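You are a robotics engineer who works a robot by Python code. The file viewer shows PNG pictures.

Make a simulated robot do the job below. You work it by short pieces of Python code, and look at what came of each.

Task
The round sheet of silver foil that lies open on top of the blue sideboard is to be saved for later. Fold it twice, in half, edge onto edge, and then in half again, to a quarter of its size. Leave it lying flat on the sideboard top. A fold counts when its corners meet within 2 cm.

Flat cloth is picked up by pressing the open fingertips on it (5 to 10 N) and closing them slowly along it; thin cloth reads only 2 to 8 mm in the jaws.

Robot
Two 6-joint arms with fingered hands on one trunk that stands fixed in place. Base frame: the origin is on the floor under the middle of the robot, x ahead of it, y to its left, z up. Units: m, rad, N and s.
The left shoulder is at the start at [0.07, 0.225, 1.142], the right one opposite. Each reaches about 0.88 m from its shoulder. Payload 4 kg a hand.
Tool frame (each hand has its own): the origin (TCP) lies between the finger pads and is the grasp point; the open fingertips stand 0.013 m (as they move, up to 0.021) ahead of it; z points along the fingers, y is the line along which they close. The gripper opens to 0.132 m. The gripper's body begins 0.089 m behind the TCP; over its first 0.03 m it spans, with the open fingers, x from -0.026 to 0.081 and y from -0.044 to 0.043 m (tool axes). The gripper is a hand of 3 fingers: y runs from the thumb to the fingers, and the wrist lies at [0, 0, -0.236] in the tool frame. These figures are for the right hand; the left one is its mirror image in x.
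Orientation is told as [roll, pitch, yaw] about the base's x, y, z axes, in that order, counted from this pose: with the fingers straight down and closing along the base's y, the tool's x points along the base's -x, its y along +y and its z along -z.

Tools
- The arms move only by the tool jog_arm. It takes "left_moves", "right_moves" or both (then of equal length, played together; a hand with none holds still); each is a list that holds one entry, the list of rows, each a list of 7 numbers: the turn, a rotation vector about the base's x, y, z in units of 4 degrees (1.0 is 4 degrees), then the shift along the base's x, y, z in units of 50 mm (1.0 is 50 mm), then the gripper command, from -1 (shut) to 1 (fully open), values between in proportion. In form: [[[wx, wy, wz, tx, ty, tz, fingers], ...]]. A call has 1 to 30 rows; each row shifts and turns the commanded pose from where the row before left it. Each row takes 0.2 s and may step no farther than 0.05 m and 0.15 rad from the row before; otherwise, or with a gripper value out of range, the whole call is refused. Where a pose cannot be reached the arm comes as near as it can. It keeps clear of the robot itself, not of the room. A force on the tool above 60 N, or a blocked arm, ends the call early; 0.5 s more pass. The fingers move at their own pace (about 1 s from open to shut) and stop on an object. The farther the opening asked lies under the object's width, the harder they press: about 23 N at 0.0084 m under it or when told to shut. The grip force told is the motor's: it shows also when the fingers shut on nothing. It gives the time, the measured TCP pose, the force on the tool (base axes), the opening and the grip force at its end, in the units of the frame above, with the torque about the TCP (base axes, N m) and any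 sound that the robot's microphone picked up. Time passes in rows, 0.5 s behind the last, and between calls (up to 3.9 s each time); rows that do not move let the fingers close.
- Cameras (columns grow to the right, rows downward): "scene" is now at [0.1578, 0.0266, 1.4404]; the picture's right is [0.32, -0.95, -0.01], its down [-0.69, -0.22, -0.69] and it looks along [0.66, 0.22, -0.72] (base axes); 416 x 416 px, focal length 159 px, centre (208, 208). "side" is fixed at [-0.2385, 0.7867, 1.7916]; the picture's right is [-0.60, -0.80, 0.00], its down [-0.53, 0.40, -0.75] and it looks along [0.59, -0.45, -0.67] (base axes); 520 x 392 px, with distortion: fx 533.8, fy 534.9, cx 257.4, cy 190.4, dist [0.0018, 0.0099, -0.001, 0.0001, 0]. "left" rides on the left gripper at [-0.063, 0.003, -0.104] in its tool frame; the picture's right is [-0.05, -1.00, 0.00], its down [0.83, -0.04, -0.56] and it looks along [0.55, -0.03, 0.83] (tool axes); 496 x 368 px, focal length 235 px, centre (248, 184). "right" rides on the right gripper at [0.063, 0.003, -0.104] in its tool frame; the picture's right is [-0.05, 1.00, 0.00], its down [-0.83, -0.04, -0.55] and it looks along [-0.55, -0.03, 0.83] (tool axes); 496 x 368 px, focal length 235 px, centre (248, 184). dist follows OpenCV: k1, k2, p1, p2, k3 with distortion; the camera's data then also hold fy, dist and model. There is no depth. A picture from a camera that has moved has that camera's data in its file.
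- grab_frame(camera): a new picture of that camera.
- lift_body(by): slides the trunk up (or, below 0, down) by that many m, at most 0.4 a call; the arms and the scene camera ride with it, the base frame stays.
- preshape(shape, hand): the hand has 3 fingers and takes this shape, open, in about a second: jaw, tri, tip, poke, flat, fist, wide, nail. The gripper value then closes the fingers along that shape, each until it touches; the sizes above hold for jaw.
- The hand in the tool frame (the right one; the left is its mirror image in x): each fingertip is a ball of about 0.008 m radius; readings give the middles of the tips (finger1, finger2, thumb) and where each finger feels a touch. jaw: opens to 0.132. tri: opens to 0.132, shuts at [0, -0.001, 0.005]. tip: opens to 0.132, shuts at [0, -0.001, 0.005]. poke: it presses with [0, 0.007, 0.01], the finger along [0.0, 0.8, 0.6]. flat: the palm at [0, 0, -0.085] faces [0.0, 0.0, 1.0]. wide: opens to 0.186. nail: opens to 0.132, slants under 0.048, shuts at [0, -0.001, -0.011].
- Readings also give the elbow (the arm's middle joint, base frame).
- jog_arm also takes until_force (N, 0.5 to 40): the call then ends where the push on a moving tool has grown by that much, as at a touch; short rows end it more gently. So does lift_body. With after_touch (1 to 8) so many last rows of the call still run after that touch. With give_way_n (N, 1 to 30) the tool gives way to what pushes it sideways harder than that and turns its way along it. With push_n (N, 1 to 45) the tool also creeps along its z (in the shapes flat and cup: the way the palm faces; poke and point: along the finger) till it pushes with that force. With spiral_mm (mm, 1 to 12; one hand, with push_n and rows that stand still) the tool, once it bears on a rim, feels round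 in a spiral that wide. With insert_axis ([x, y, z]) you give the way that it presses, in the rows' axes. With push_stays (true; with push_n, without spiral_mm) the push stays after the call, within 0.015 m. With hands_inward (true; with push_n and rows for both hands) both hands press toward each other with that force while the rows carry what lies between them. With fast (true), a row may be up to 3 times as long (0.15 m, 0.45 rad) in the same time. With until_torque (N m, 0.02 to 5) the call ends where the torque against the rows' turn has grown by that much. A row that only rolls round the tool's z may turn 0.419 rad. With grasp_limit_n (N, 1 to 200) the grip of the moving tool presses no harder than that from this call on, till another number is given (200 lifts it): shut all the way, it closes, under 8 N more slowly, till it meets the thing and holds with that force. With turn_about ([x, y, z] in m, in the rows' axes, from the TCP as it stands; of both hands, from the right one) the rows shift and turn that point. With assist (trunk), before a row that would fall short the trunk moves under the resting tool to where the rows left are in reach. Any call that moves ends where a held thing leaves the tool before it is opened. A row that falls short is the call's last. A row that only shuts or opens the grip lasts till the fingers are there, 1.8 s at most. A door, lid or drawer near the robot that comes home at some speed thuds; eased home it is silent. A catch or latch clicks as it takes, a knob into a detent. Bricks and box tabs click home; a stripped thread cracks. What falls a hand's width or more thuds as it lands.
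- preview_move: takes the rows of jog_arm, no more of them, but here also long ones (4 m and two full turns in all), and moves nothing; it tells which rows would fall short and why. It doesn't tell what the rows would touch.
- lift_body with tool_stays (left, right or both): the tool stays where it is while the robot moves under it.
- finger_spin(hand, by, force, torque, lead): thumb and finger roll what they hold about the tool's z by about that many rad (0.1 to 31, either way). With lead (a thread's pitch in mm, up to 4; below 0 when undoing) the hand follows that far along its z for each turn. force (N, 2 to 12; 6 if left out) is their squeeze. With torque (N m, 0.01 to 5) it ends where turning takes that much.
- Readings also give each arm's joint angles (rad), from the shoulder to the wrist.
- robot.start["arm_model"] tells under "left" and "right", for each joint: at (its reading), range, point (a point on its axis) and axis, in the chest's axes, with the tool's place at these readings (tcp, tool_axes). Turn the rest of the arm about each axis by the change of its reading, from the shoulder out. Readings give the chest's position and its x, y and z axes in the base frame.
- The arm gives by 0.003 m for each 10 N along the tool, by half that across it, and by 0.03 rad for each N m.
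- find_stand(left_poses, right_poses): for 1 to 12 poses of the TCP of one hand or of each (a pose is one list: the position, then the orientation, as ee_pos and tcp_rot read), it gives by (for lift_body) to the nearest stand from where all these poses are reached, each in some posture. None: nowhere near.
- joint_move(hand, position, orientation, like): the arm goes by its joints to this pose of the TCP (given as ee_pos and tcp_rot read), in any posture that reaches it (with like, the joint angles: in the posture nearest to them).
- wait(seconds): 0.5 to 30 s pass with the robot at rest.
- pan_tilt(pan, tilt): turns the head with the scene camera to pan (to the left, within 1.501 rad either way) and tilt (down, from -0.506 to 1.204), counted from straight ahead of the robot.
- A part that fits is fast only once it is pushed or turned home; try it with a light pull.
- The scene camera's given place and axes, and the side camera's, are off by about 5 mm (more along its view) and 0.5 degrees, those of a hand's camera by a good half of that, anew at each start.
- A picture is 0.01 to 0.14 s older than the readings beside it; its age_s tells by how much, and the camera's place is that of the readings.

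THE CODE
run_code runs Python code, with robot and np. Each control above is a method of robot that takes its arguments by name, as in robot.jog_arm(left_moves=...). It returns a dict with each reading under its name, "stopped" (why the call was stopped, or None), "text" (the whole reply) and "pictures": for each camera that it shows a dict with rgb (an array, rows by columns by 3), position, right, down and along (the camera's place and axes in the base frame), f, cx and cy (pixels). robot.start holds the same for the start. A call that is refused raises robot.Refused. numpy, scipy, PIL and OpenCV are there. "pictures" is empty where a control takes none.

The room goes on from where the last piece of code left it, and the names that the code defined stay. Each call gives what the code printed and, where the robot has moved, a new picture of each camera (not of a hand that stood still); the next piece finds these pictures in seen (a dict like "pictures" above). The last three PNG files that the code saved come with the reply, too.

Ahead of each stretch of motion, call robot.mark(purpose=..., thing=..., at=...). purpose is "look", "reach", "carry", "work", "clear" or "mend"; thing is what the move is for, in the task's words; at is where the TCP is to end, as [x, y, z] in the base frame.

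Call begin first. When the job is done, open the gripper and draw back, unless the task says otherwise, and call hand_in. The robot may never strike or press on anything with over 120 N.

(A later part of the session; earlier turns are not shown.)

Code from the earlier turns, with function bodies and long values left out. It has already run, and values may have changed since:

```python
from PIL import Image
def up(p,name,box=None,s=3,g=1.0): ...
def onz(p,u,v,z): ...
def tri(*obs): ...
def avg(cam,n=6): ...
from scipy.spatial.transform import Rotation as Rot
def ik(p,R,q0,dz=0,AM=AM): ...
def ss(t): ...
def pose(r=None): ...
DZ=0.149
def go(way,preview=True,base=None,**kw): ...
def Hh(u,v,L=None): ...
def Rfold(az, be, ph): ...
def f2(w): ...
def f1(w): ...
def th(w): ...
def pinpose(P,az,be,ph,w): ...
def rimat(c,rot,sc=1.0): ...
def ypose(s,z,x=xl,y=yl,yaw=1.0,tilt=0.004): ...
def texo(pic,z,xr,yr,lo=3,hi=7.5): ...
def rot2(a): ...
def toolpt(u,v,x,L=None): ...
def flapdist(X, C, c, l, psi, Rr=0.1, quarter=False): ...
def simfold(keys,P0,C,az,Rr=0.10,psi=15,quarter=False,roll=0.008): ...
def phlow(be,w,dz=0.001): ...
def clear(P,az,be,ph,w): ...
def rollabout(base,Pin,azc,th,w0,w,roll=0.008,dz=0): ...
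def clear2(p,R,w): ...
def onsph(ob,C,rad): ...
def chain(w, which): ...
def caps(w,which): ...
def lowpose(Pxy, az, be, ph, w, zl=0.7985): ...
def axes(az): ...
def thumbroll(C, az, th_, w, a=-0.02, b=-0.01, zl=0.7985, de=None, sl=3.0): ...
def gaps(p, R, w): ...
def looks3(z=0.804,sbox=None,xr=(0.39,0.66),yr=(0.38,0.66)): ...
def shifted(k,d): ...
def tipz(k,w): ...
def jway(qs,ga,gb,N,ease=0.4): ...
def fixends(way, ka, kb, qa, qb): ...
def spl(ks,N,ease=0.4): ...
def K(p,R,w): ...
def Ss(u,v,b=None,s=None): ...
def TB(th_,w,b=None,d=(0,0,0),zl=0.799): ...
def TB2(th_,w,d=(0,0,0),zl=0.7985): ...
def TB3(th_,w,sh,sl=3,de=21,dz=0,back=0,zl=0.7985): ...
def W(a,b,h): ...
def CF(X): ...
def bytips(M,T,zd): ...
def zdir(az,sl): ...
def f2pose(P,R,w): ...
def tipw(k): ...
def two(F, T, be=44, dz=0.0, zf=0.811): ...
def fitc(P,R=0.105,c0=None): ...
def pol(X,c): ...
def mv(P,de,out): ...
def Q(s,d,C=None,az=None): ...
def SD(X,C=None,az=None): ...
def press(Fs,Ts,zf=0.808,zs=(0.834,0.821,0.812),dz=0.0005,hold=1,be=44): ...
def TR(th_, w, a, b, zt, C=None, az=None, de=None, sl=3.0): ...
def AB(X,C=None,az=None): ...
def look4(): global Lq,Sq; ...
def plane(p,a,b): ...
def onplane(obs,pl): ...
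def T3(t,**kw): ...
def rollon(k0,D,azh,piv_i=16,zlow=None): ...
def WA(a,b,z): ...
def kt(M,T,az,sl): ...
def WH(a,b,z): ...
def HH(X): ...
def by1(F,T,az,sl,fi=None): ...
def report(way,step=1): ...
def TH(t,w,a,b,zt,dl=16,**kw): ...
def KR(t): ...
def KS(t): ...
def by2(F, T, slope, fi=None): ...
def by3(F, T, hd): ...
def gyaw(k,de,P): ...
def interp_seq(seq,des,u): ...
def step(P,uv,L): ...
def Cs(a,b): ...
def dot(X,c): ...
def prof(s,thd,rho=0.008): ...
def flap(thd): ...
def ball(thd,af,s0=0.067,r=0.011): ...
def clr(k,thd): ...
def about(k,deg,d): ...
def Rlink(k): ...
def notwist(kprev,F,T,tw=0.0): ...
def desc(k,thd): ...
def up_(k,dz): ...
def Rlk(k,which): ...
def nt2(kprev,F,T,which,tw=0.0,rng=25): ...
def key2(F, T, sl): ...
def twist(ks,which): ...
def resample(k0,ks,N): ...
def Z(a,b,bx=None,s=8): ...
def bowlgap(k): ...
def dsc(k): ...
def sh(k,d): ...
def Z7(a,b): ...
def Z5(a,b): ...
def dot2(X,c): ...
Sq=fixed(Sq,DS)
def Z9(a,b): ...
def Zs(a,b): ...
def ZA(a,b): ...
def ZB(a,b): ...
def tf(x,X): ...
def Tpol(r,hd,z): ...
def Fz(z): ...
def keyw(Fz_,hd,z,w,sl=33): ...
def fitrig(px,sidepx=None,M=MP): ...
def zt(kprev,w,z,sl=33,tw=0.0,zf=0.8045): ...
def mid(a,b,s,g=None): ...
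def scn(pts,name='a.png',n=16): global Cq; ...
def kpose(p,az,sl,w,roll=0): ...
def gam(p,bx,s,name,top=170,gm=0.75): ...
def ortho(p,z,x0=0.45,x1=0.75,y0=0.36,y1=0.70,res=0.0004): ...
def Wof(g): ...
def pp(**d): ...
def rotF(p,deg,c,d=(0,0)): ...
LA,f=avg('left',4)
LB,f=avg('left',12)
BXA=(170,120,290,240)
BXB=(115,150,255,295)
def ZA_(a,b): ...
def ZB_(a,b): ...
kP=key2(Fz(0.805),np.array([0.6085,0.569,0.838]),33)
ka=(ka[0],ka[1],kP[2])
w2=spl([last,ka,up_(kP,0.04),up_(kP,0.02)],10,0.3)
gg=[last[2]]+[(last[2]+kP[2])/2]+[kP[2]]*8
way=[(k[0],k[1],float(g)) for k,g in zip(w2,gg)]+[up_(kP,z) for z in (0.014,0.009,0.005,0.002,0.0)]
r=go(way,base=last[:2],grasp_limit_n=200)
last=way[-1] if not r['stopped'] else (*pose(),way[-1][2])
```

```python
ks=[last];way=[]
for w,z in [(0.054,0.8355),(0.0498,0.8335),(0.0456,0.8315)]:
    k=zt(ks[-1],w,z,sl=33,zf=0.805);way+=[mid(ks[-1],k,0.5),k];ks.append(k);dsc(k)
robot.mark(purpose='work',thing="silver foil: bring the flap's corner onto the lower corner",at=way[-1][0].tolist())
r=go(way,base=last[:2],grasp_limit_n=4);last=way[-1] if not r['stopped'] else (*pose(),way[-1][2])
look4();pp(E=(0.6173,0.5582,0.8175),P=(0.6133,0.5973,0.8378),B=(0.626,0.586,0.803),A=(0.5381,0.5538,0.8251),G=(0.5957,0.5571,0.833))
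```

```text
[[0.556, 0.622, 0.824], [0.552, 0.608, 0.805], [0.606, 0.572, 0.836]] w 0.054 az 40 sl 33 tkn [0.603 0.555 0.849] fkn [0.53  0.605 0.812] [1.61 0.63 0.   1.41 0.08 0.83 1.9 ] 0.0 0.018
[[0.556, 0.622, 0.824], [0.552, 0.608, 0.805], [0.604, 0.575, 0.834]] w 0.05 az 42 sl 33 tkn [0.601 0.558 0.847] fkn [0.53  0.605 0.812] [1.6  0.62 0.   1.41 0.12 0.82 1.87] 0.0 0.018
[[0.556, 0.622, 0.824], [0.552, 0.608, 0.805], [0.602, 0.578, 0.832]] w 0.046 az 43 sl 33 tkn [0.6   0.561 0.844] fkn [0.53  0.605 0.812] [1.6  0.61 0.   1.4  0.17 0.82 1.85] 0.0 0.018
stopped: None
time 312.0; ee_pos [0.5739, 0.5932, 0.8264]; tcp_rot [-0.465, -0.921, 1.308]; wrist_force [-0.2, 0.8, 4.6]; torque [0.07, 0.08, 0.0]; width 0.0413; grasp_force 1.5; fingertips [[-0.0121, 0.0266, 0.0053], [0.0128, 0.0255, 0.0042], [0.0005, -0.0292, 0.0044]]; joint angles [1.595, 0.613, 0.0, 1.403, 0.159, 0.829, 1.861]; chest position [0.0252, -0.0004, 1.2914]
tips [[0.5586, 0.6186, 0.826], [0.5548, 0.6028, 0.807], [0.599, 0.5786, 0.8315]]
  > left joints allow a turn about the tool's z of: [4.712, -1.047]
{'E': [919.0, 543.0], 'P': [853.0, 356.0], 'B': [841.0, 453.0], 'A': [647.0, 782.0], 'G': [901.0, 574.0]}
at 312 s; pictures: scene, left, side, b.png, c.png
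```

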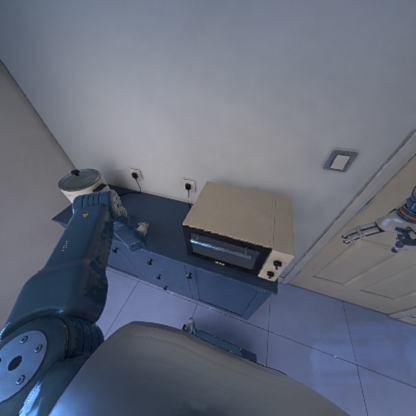

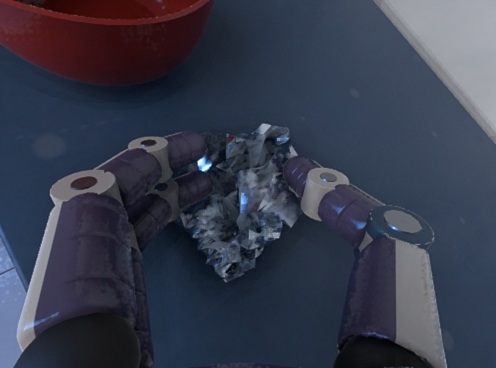

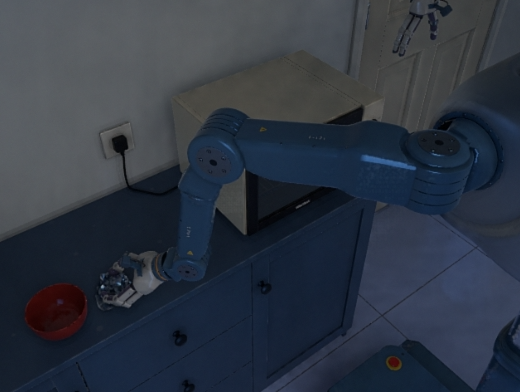

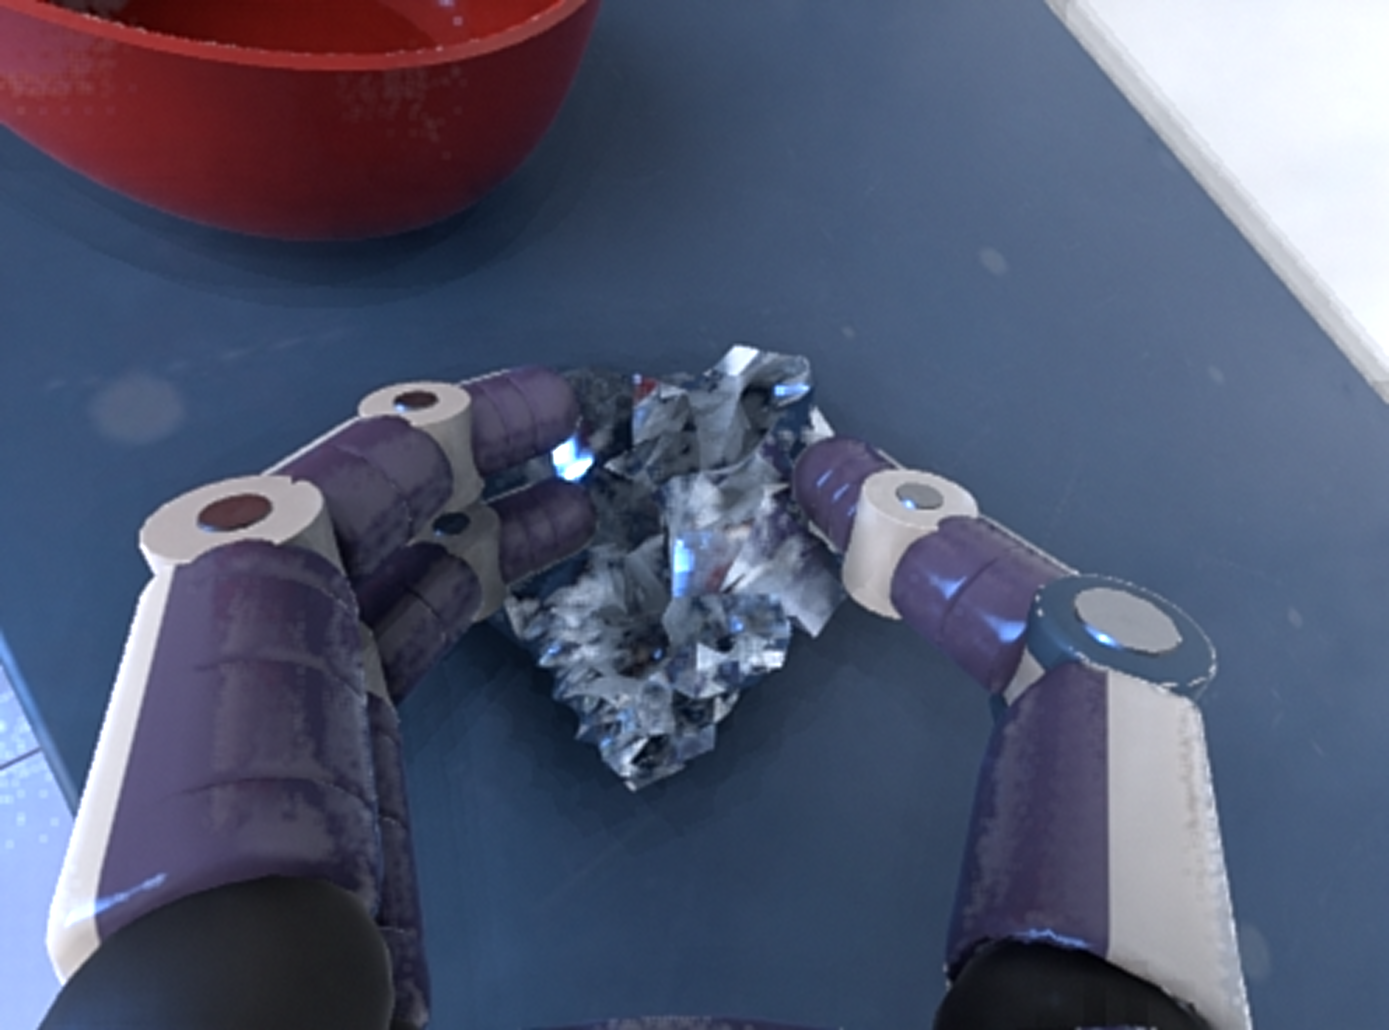

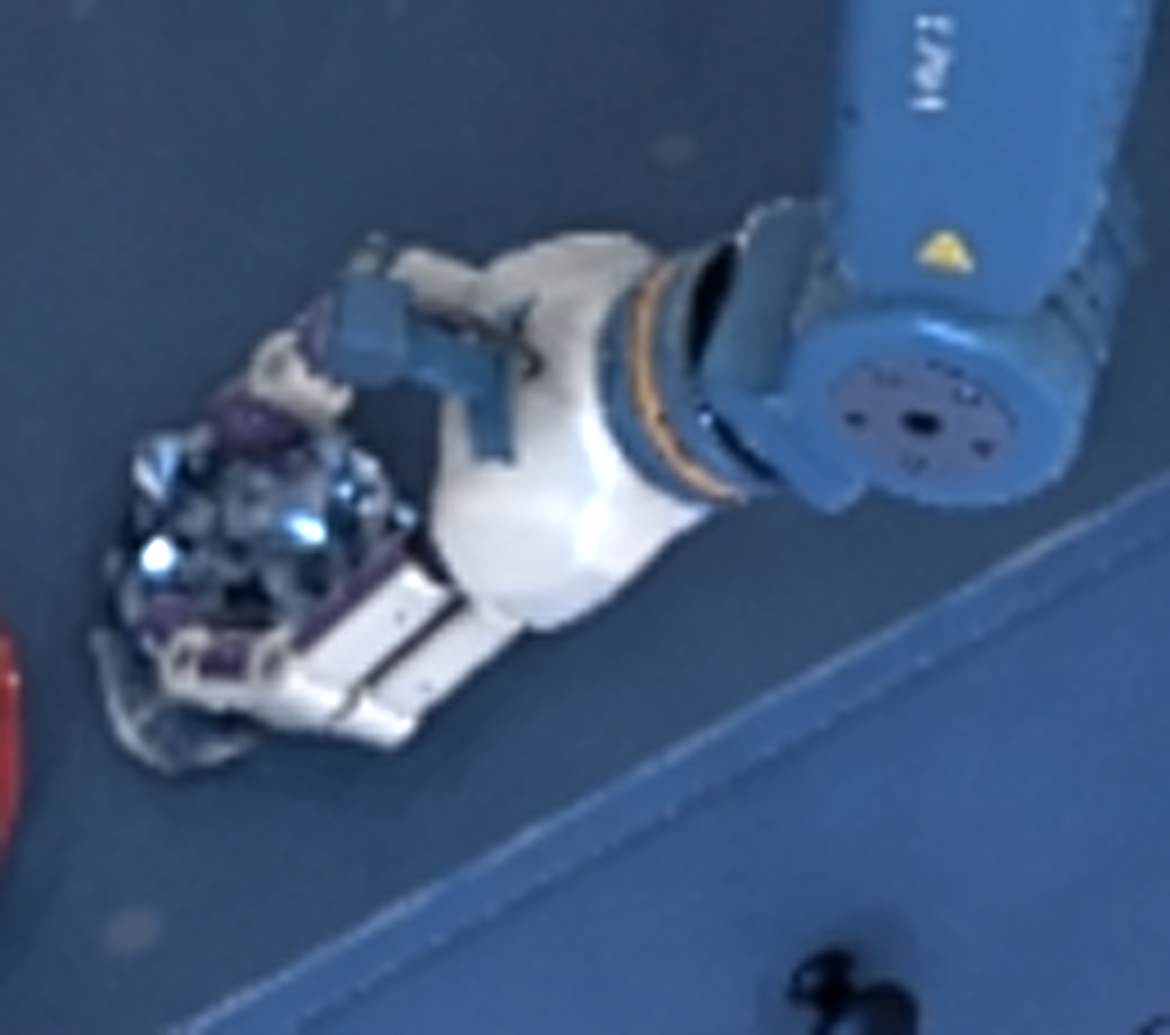

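```python
Lq,f=avg('left',12)
BX=(200,110,340,290);gam(Lq,BX,7,'b.png',top=150)
for z in (0.805,0.82,0.835,0.85): print(z,[onz(*Hh(*p),z).round(3).tolist() for p in [(835,437),(814,405),(810,362),(755,347),(815,637),(633,793)]])
scn(np.array([(0.626,0.586,0.803),(0.6173,0.5582,0.8175),(0.599, 0.5786, 0.8315),(0.6133,0.5973,0.8378),(0.572,0.555,0.837),(0.6,0.575,0.804)]))
```

```text
0.805 [[0.626, 0.59, 0.805], [0.626, 0.6, 0.805], [0.633, 0.61, 0.805], [0.621, 0.62, 0.805], [0.589, 0.554, 0.805], [0.539, 0.551, 0.805]]
0.82 [[0.613, 0.588, 0.82], [0.613, 0.596, 0.82], [0.62, 0.606, 0.82], [0.609, 0.614, 0.82], [0.58, 0.555, 0.82], [0.536, 0.553, 0.82]]
0.835 [[0.6, 0.585, 0.835], [0.6, 0.593, 0.835], [0.606, 0.601, 0.835], [0.597, 0.608, 0.835], [0.572, 0.557, 0.835], [0.534, 0.555, 0.835]]
0.85 [[0.587, 0.583, 0.85], [0.587, 0.589, 0.85], [0.592, 0.596, 0.85], [0.584, 0.602, 0.85], [0.563, 0.559, 0.85], [0.531, 0.557, 0.85]]
at 312 s; pictures: b.png, a.png
```

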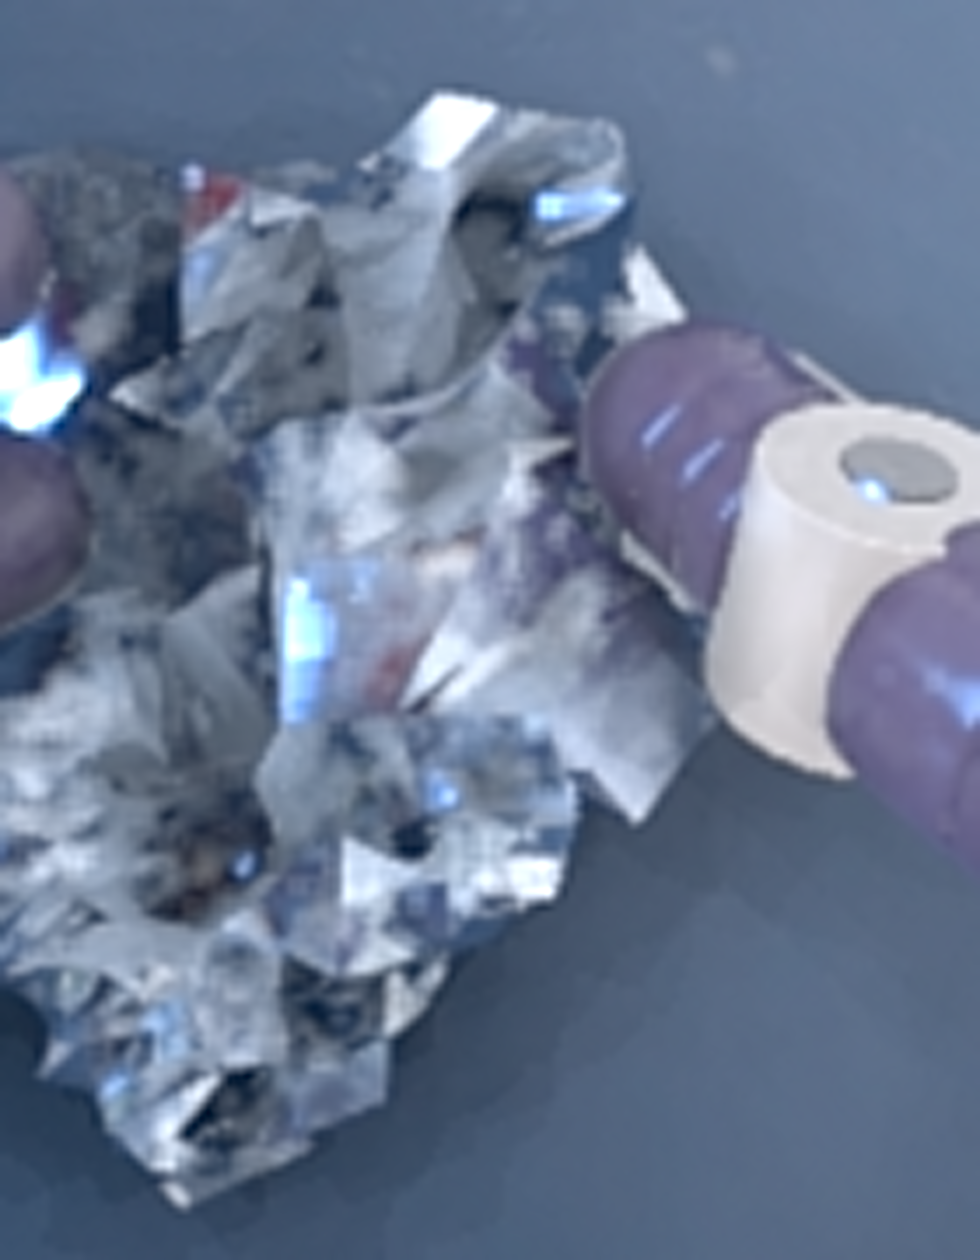

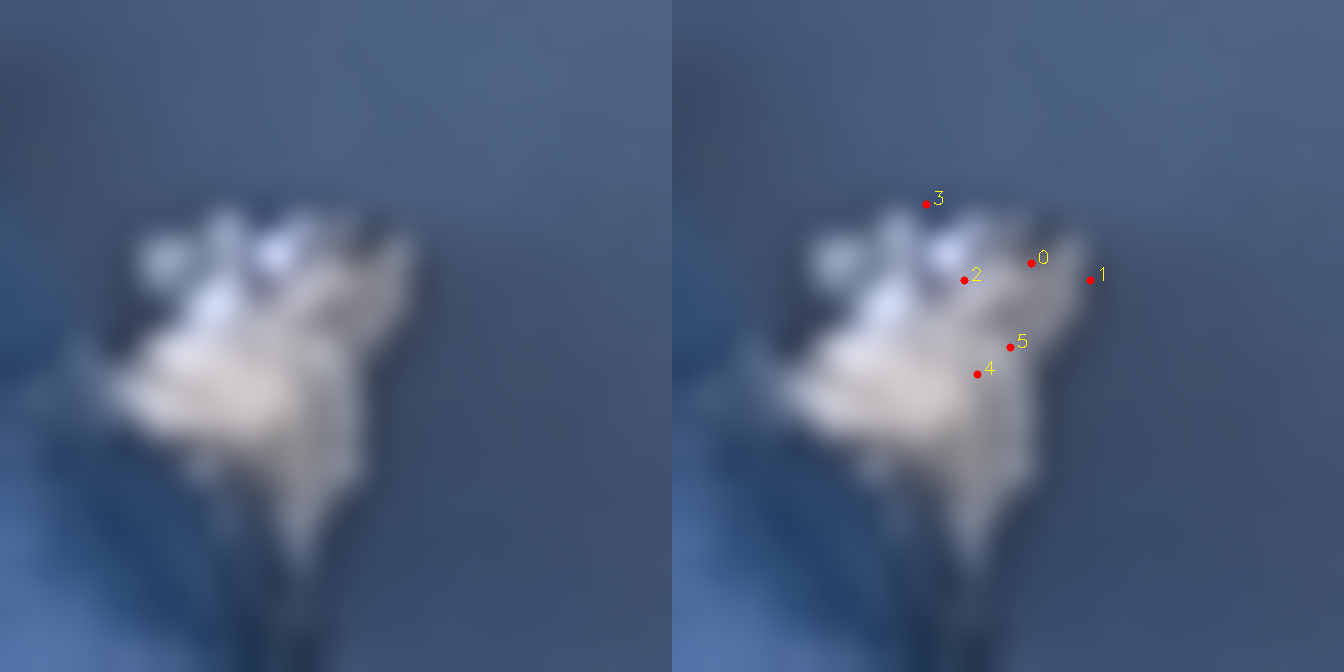

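```python
for w in (0.0,0.02,0.05,0.08,0.105,0.14,0.186):
    c_=chain(w,'f2');d=c_[:-1,1:3]-c_[1:,1:3];print(w,c_[:,1:3].round(4).tolist(),np.degrees(np.arctan2(-d[:,0],d[:,1])).round(0))
for az in (20,35,50,65):
  for sl in (5,15,25,35):
    out=[]
    for roll in (-90,90):
        k=kpose((0.6,0.6,0.83),az,sl,0.02,roll)
        if k[1][2,1]>0: continue
        q,e=ik(k[0],k[1],np.array([1.6,0.7,0,1.35,0,1.0,2.8]),DZ);out.append((roll,q.round(2).tolist(),round(float(e),4)))
    print(az,sl,out)
```

```text
0.0 [[0.008, 0.005], [0.025, -0.0105], [0.042, -0.0388], [0.028, -0.1]] [ 48.  31. -13.]
0.02 [[0.018, 0.005], [0.0337, -0.0118], [0.0467, -0.0422], [0.028, -0.1]] [ 43.  23. -18.]
0.05 [[0.033, 0.005], [0.0459, -0.0141], [0.0526, -0.0464], [0.028, -0.1]] [ 34.  12. -25.]
0.08 [[0.048, 0.005], [0.054, -0.0172], [0.0557, -0.0502], [0.028, -0.1]] [ 15.   3. -29.]
0.105 [[0.0605, 0.005], [0.062, -0.018], [0.0594, -0.0509], [0.028, -0.1]] [  4.  -4. -33.]
0.14 [[0.078, 0.005], [0.078, -0.018], [0.066, -0.0487], [0.028, -0.1]] [ -0. -21. -37.]
code92:6: RuntimeWarning: invalid value encountered in sqrt
  my=np.interp(w,[0.0,0.03,0.058,0.096,0.13],[0.042,0.049,0.054,0.057,0.066]);mz=0.005+dz-np.sqrt(0.033**2-(my-h-dy)**2)
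0.186 [[0.101, 0.005], [0.101, -0.018], [0.066, nan], [0.028, -0.1]] [-0. nan nan]
20 5 [(-90, [1.48, 0.66, 0.0, 1.39, -0.24, 1.3, 3.0], 0.0928)]
20 15 [(-90, [1.59, 0.73, 0.0, 1.45, -0.3, 1.12, 3.0], 0.0731)]
20 25 [(-90, [1.67, 0.77, 0.0, 1.46, -0.32, 0.91, 3.0], 0.0551)]
20 35 [(-90, [1.73, 0.79, 0.0, 1.44, -0.33, 0.68, 3.0], 0.0404)]
35 5 [(-90, [1.12, 0.38, 0.0, 0.8, 0.43, 1.13, 3.0], 0.0679)]
35 15 [(-90, [1.47, 0.52, 0.0, 1.27, 0.2, 1.06, 3.0], 0.0565)]
35 25 [(-90, [1.59, 0.6, 0.0, 1.36, 0.11, 0.89, 3.0], 0.0389)]
35 35 [(-90, [1.66, 0.65, 0.0, 1.36, 0.06, 0.68, 3.0], 0.0212)]
50 5 [(-90, [1.13, 0.34, 0.0, 0.8, 0.67, 1.14, 3.0], 0.0253)]
50 15 [(-90, [1.35, 0.39, 0.0, 1.07, 0.59, 1.02, 3.0], 0.0245)]
50 25 [(-90, [1.5, 0.47, 0.0, 1.22, 0.5, 0.87, 3.0], 0.0142)]
50 35 [(-90, [1.6, 0.54, 0.0, 1.29, 0.43, 0.69, 2.99], 0.0)]
65 5 [(-90, [1.15, 0.28, 0.0, 0.74, 0.97, 1.14, 2.89], 0.0)]
65 15 [(-90, [1.32, 0.32, 0.0, 0.97, 0.93, 1.02, 2.92], 0.0)]
65 25 [(-90, [1.45, 0.37, 0.0, 1.1, 0.92, 0.87, 2.88], 0.0)]
65 35 [(-90, [1.56, 0.43, 0.0, 1.16, 0.96, 0.69, 2.77], 0.0)]
at 312 s; pictures: none, as the robot has not moved
```

```python
def rigid(k,c,deg,d):
    Rz=Rot.from_euler('z',deg,degrees=True).as_matrix();c=np.r_[c[:2],0];return (c+np.r_[d,0]+Rz@(k[0]-c),Rz@k[1],k[2])
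c=np.array([0.553,0.606]);k0=up_(last,-0.0007)
N_=12
way=[rigid(k0,c,-24*ss(i/N_),np.array([0.024,-0.05])*ss(i/N_)) for i in range(1,N_+1)]
dsc(way[-1]);print([gaps(k[0],k[1],0.045) for k in way[::5]])
robot.mark(purpose='mend',thing='silver foil: slide it away from the bowl',at=way[-1][0].tolist())
r=go(way,base=last[:2],grasp_limit_n=4);last=way[-1] if not r['stopped'] else (*pose(),way[-1][2])
look4()
```

```text
[[0.586, 0.569, 0.823], [0.577, 0.558, 0.804], [0.61, 0.511, 0.831]] w 0.046 az 19 sl 33 tkn [0.602 0.496 0.844] fkn [0.555 0.565 0.811] [ 1.61  0.68  0.    1.45 -0.37  0.87  1.93] 0.0 0.063
[([0.016, -0.004, 0.058, 0.04, 0.104, 0.067], 0.162), ([0.016, -0.004, 0.058, 0.04, 0.104, 0.068], 0.174), ([0.016, -0.004, 0.058, 0.04, 0.104, 0.068], 0.186)]
stopped: None
time 314.7; ee_pos [0.5914, 0.5348, 0.8266]; tcp_rot [-0.462, -0.925, 0.889]; wrist_force [-0.8, 1.1, 6.6]; torque [0.14, 0.06, 0.06]; width 0.0403; grasp_force 0.7; fingertips [[-0.0121, 0.0266, 0.0053], [0.0114, 0.0251, 0.004], [0.0005, -0.0292, 0.0044]]; joint angles [1.606, 0.681, 0.0, 1.447, -0.377, 0.871, 1.943]; chest position [0.0248, -0.0005, 1.2914]
tips [[0.5877, 0.5643, 0.8263], [0.5784, 0.5517, 0.8086], [0.6085, 0.5112, 0.8317]]
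  > left joints allow a turn about the tool's z of: [4.887, -0.873]
at 315 s; pictures: scene, left, side, b.png, c.png
```

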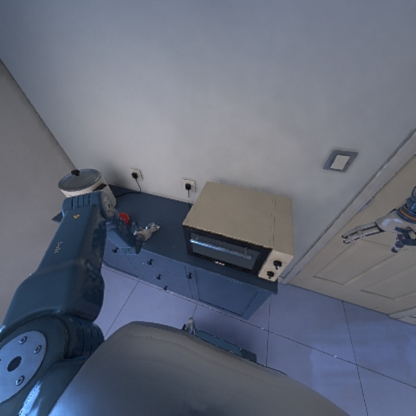

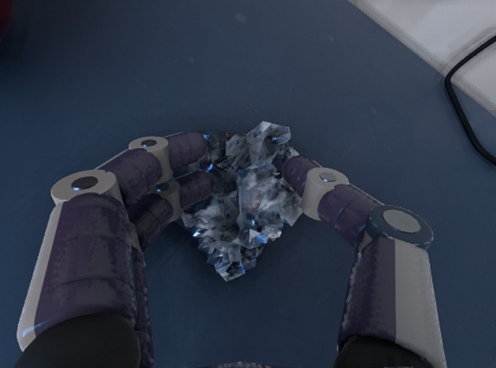

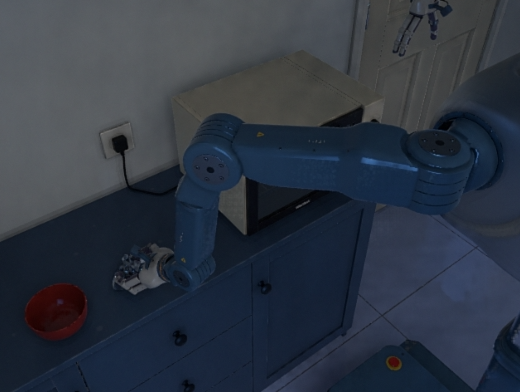

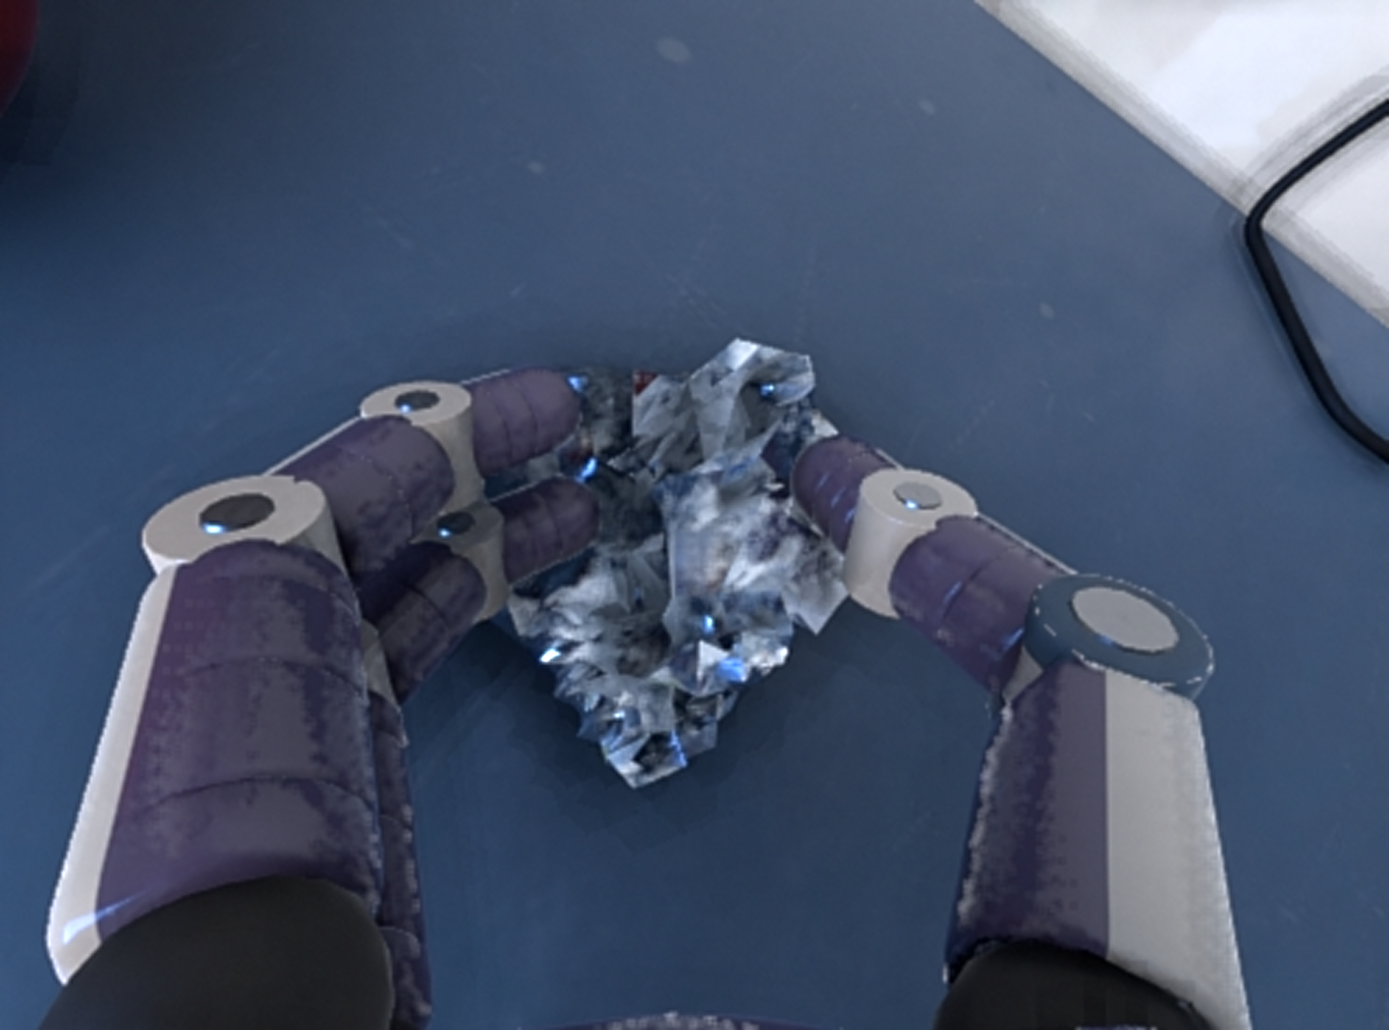

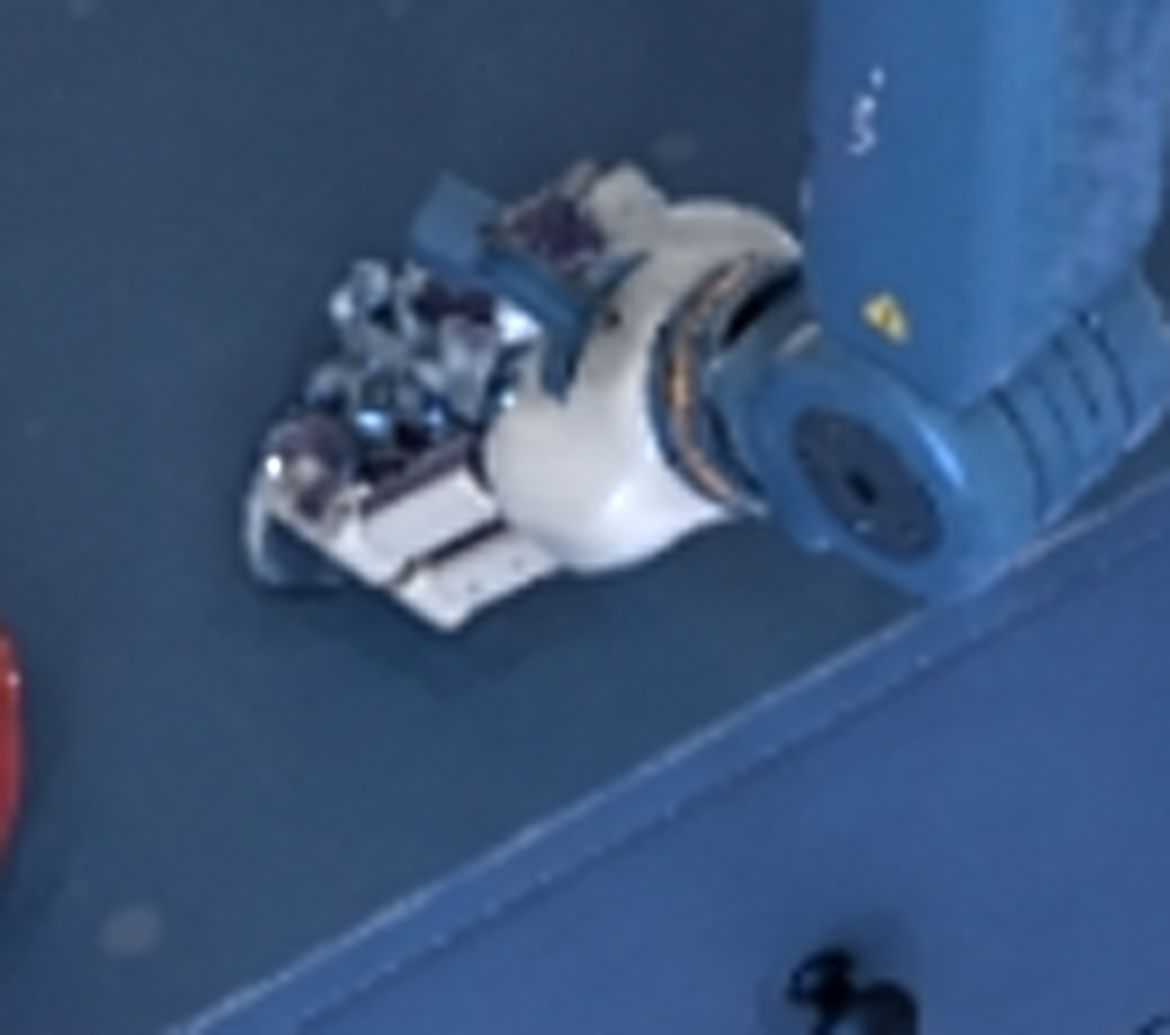

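```python
Fc=tuple(tipw(last)[1][:2]);w=Wof(last[2])
k1=zt(last,w+0.008,0.832,sl=33,zf=0.8055);k2=zt(k1,w+0.018,0.834,sl=33,zf=0.807)
kV=key2(np.array([0.572,0.574,0.868]),np.array([0.618,0.478,0.878]),31)
k3=up_(k2,0.008)
w2=spl([k3,up_(k2,0.035),mid(up_(k2,0.06),kV,0.5),kV],9,0.4)
gg=[k2[2]]*3+list(np.linspace(k2[2],kV[2],6)[1:])+[kV[2]]
way=[k1,k2,up_(k2,0.003),k3]+[(k[0],k[1],float(g)) for k,g in zip(w2,gg)]
dsc(kV)
robot.mark(purpose='clear',thing='silver foil',at=kV[0].tolist())
r=go(way[:8],base=last[:2],grasp_limit_n=200);assert not r['stopped'];last=way[7]
LA,f=avg('left',5)
r=go(way[8:],base=last[:2]);last=way[-1] if not r['stopped'] else (*pose(),way[-1][2])
look4();LB=Lq;up(LA,'a.png',s=2.8,g=1.6)
```

```text
[[0.583, 0.579, 0.889], [0.572, 0.574, 0.868], [0.618, 0.478, 0.878]] w 0.089 az 23 sl 31 tkn [0.601 0.469 0.889] fkn [0.552 0.57  0.88 ] [ 1.81  0.74  0.    1.65 -0.26  0.91  1.42] 0.0 0.067
stopped: None
time 316.7; ee_pos [0.5917, 0.5246, 0.8701]; tcp_rot [-0.341, -0.955, 0.674]; wrist_force [0.1, -0.3, 0.1]; torque [0.0, 0.01, -0.03]; width 0.0681; grasp_force 0.1; fingertips [[-0.0126, 0.0425, 0.0052], [0.0117, 0.0427, 0.0051], [0.0001, -0.043, 0.0042]]; joint angles [1.796, 0.801, 0.0, 1.593, -0.48, 0.817, 1.714]; chest position [0.0256, -0.0, 1.2914]
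tips [[0.5857, 0.5688, 0.8693], [0.5745, 0.5602, 0.8495], [0.6112, 0.4865, 0.876]]
  > left joints allow a turn about the tool's z of: [4.712, -1.222]
stopped: None
time 318.1; ee_pos [0.592, 0.5238, 0.8791]; tcp_rot [0.003, -1.03, 0.39]; wrist_force [-0.2, 0.4, -0.1]; torque [0.0, -0.01, 0.0]; width 0.0851; grasp_force 0.1; fingertips [[-0.0121, 0.0521, 0.0054], [0.0123, 0.0522, 0.0054], [-0.0003, -0.0524, 0.0038]]; joint angles [1.806, 0.744, 0.0, 1.648, -0.264, 0.906, 1.429]; chest position [0.0247, 0.0009, 1.2903]
tips [[0.5821, 0.5761, 0.8868], [0.5704, 0.5714, 0.8659], [0.6152, 0.4767, 0.8773]]
  > left joints allow a turn about the tool's z of: [4.363, -1.396]
at 318 s; pictures: scene, left, side, b.png, c.png, a.png
```

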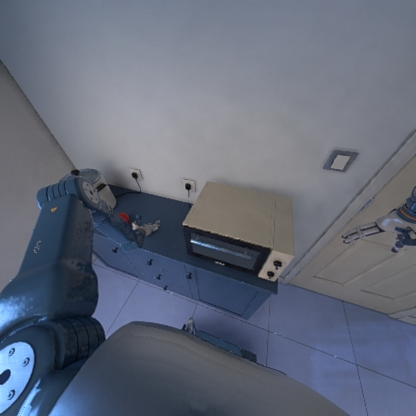

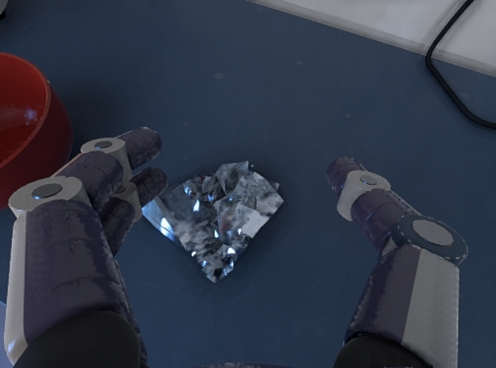

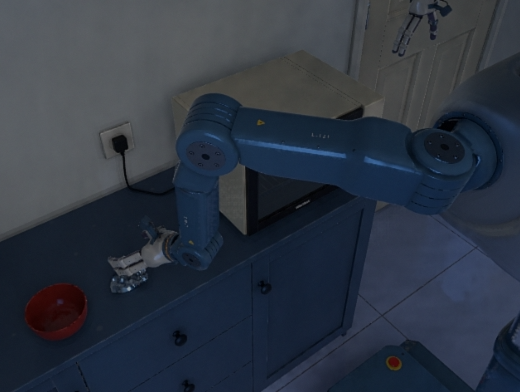

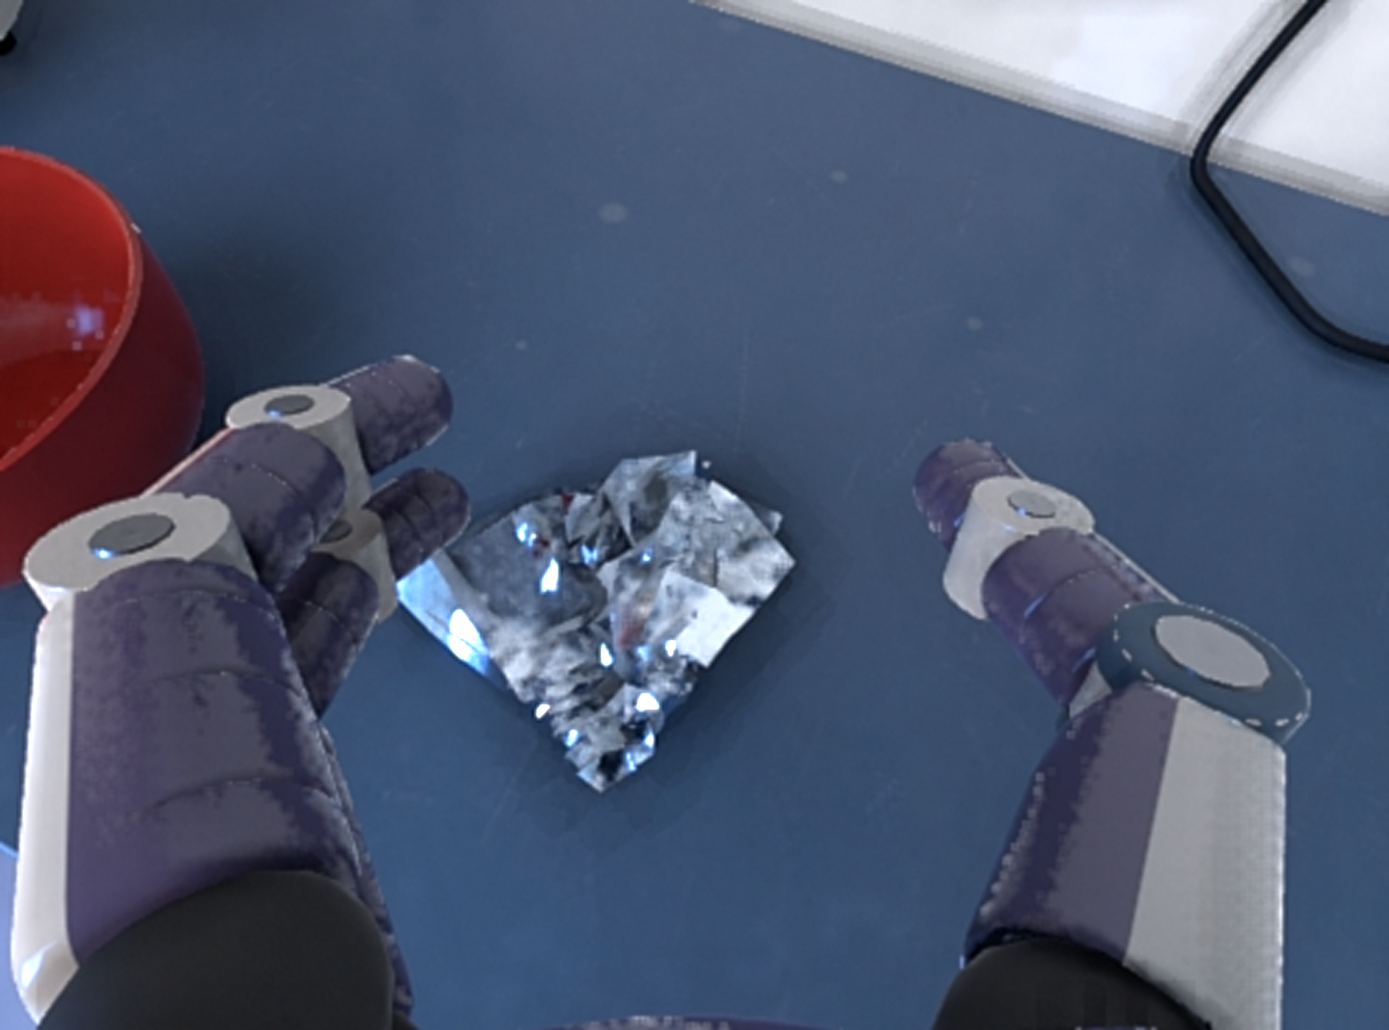

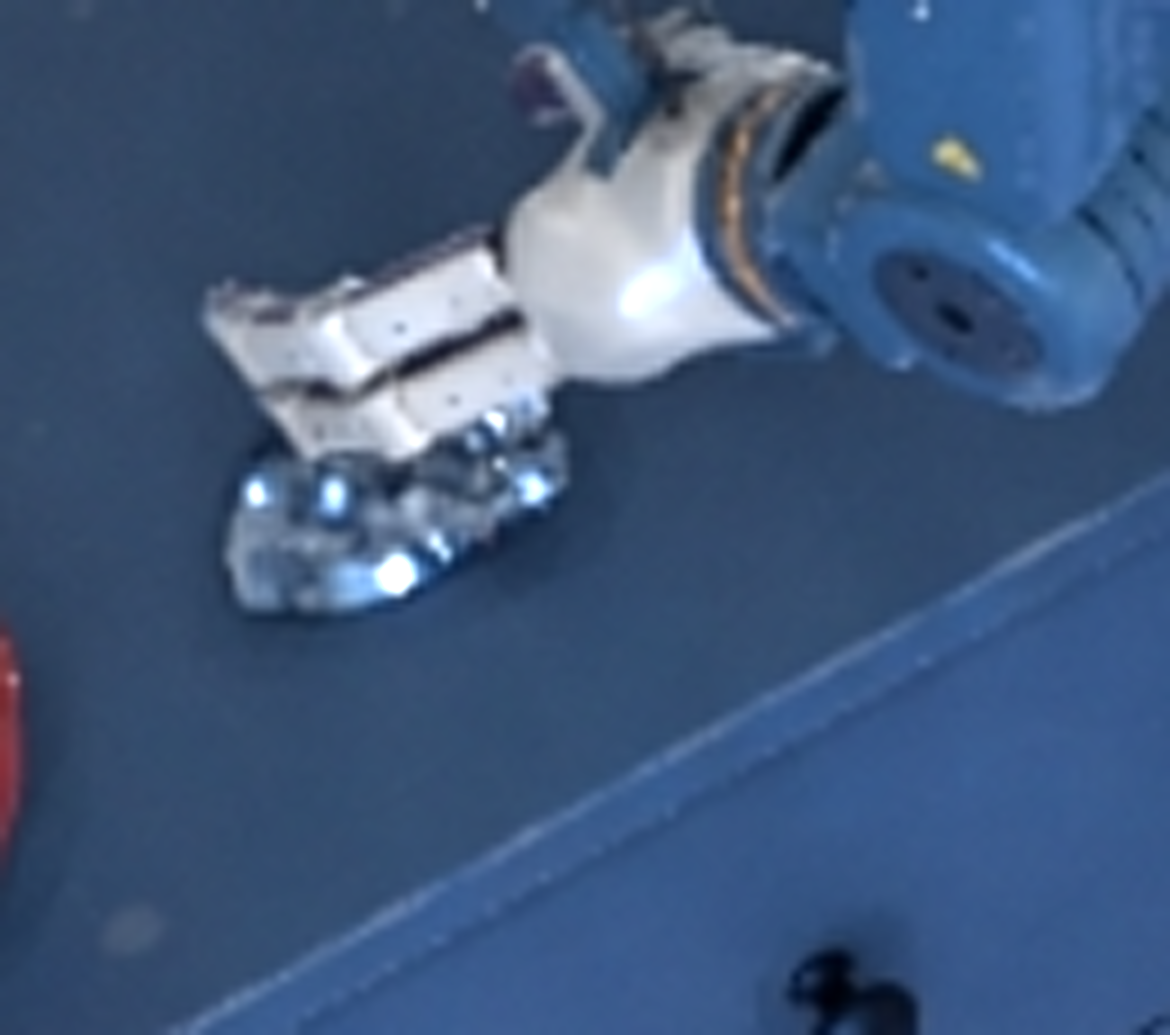

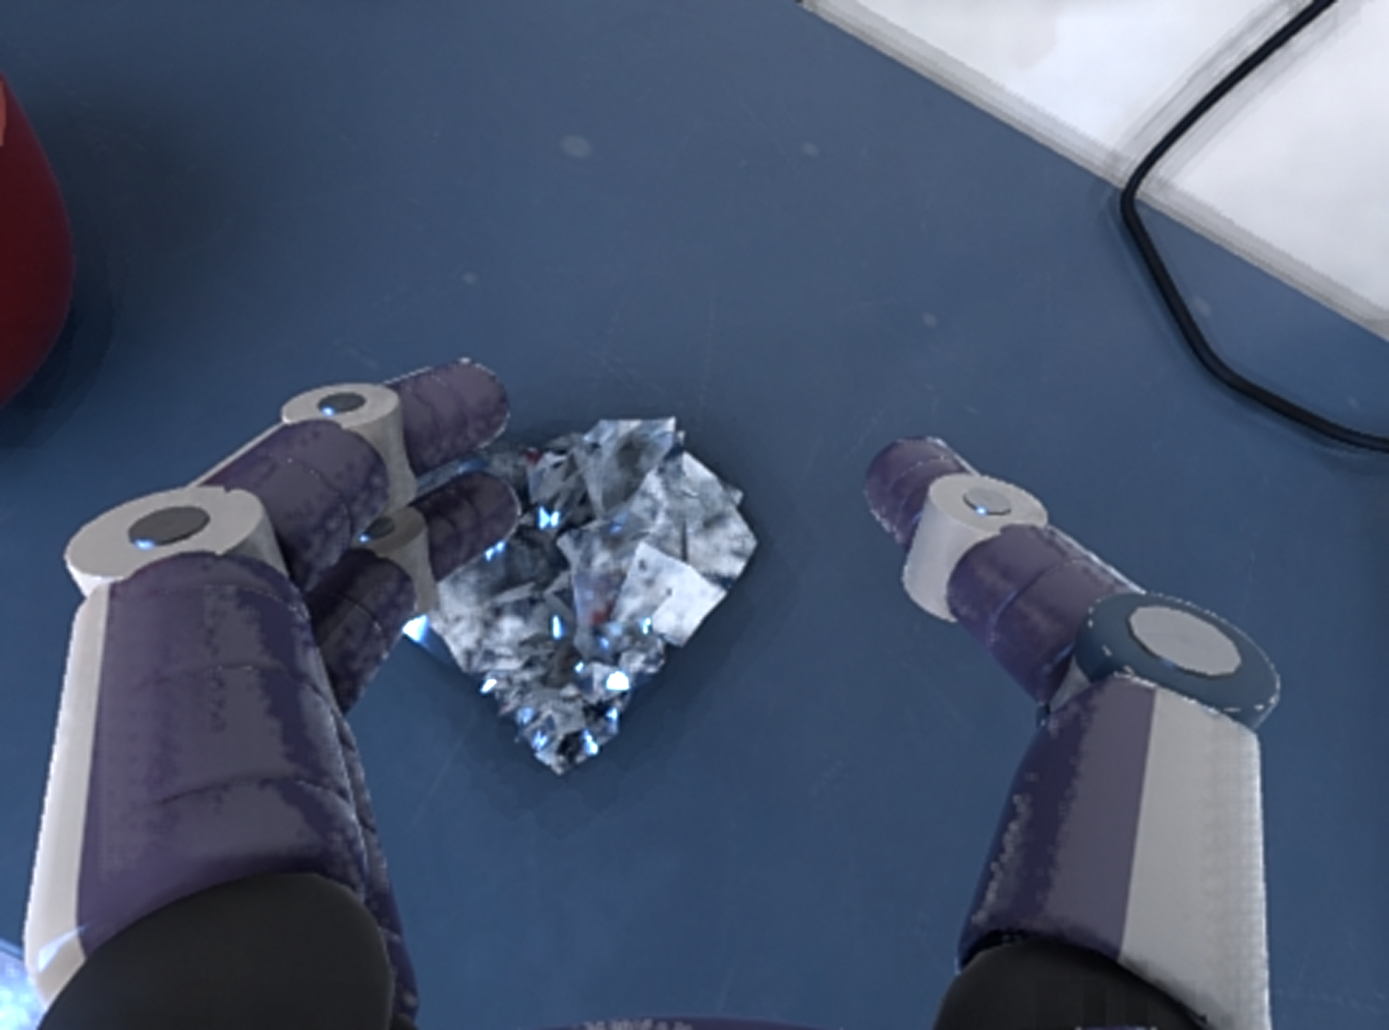

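```python
LB,f=avg('left',12);Lq=LB
BXA=(138,140,283,285);BXB=(138,150,293,292)
gam(LA,BXA,8,'a.png');gam(LB,BXB,8,'b.png')
def ZA_(a,b): return (LA,(a+.5)/8+BXA[0]-.5,(b+.5)/8+BXA[1]-.5)
print(np.round(LA['position'],3),np.round(LB['position'],3))
PT={}
for n,a,b in [('E',(758,542),(796,563)),('B',(744,494),(783,515)),('P',(676,418),(696,450)),('Q',(600,420),(622,460)),('H',(681,647),(707,668)),('A',(562,774),(602,793)),('G',(726,592),(755,606)),('K',(686,453),(712,481)),('hood',(638,543),(668,567))]:
    X,e=tri(Hh(*a,LA),Hh(*b,LB));PT[n]=X;print(n,X.round(4),np.round(e[0],4))
print('C',tri(Hh(398,592),Ss(240,608)))
print(np.linalg.norm(PT['E']-PT['B']))
```

```text
[0.535 0.527 0.978] [0.54  0.505 0.987]
E [0.6174 0.4995 0.8108] 0.0003
B [0.6326 0.5084 0.8053] 0.0007
P [0.624  0.5353 0.8381] 0.0004
Q [0.6115 0.5505 0.8414] 0.0003
H [0.5736 0.51   0.835 ] 0.0003
A [0.5401 0.5207 0.8255] 0.0003
G [0.5927 0.5052 0.8305] 0.0012
K [0.622  0.5292 0.8288] 0.0006
hood [0.5938 0.5294 0.829 ] 0.0009
C (array([0.56476766, 0.5990488 , 0.81090743]), [0.002475037692274531, 0.0024750376922745895])
0.01846087586145346
at 318 s; pictures: a.png, b.png
```

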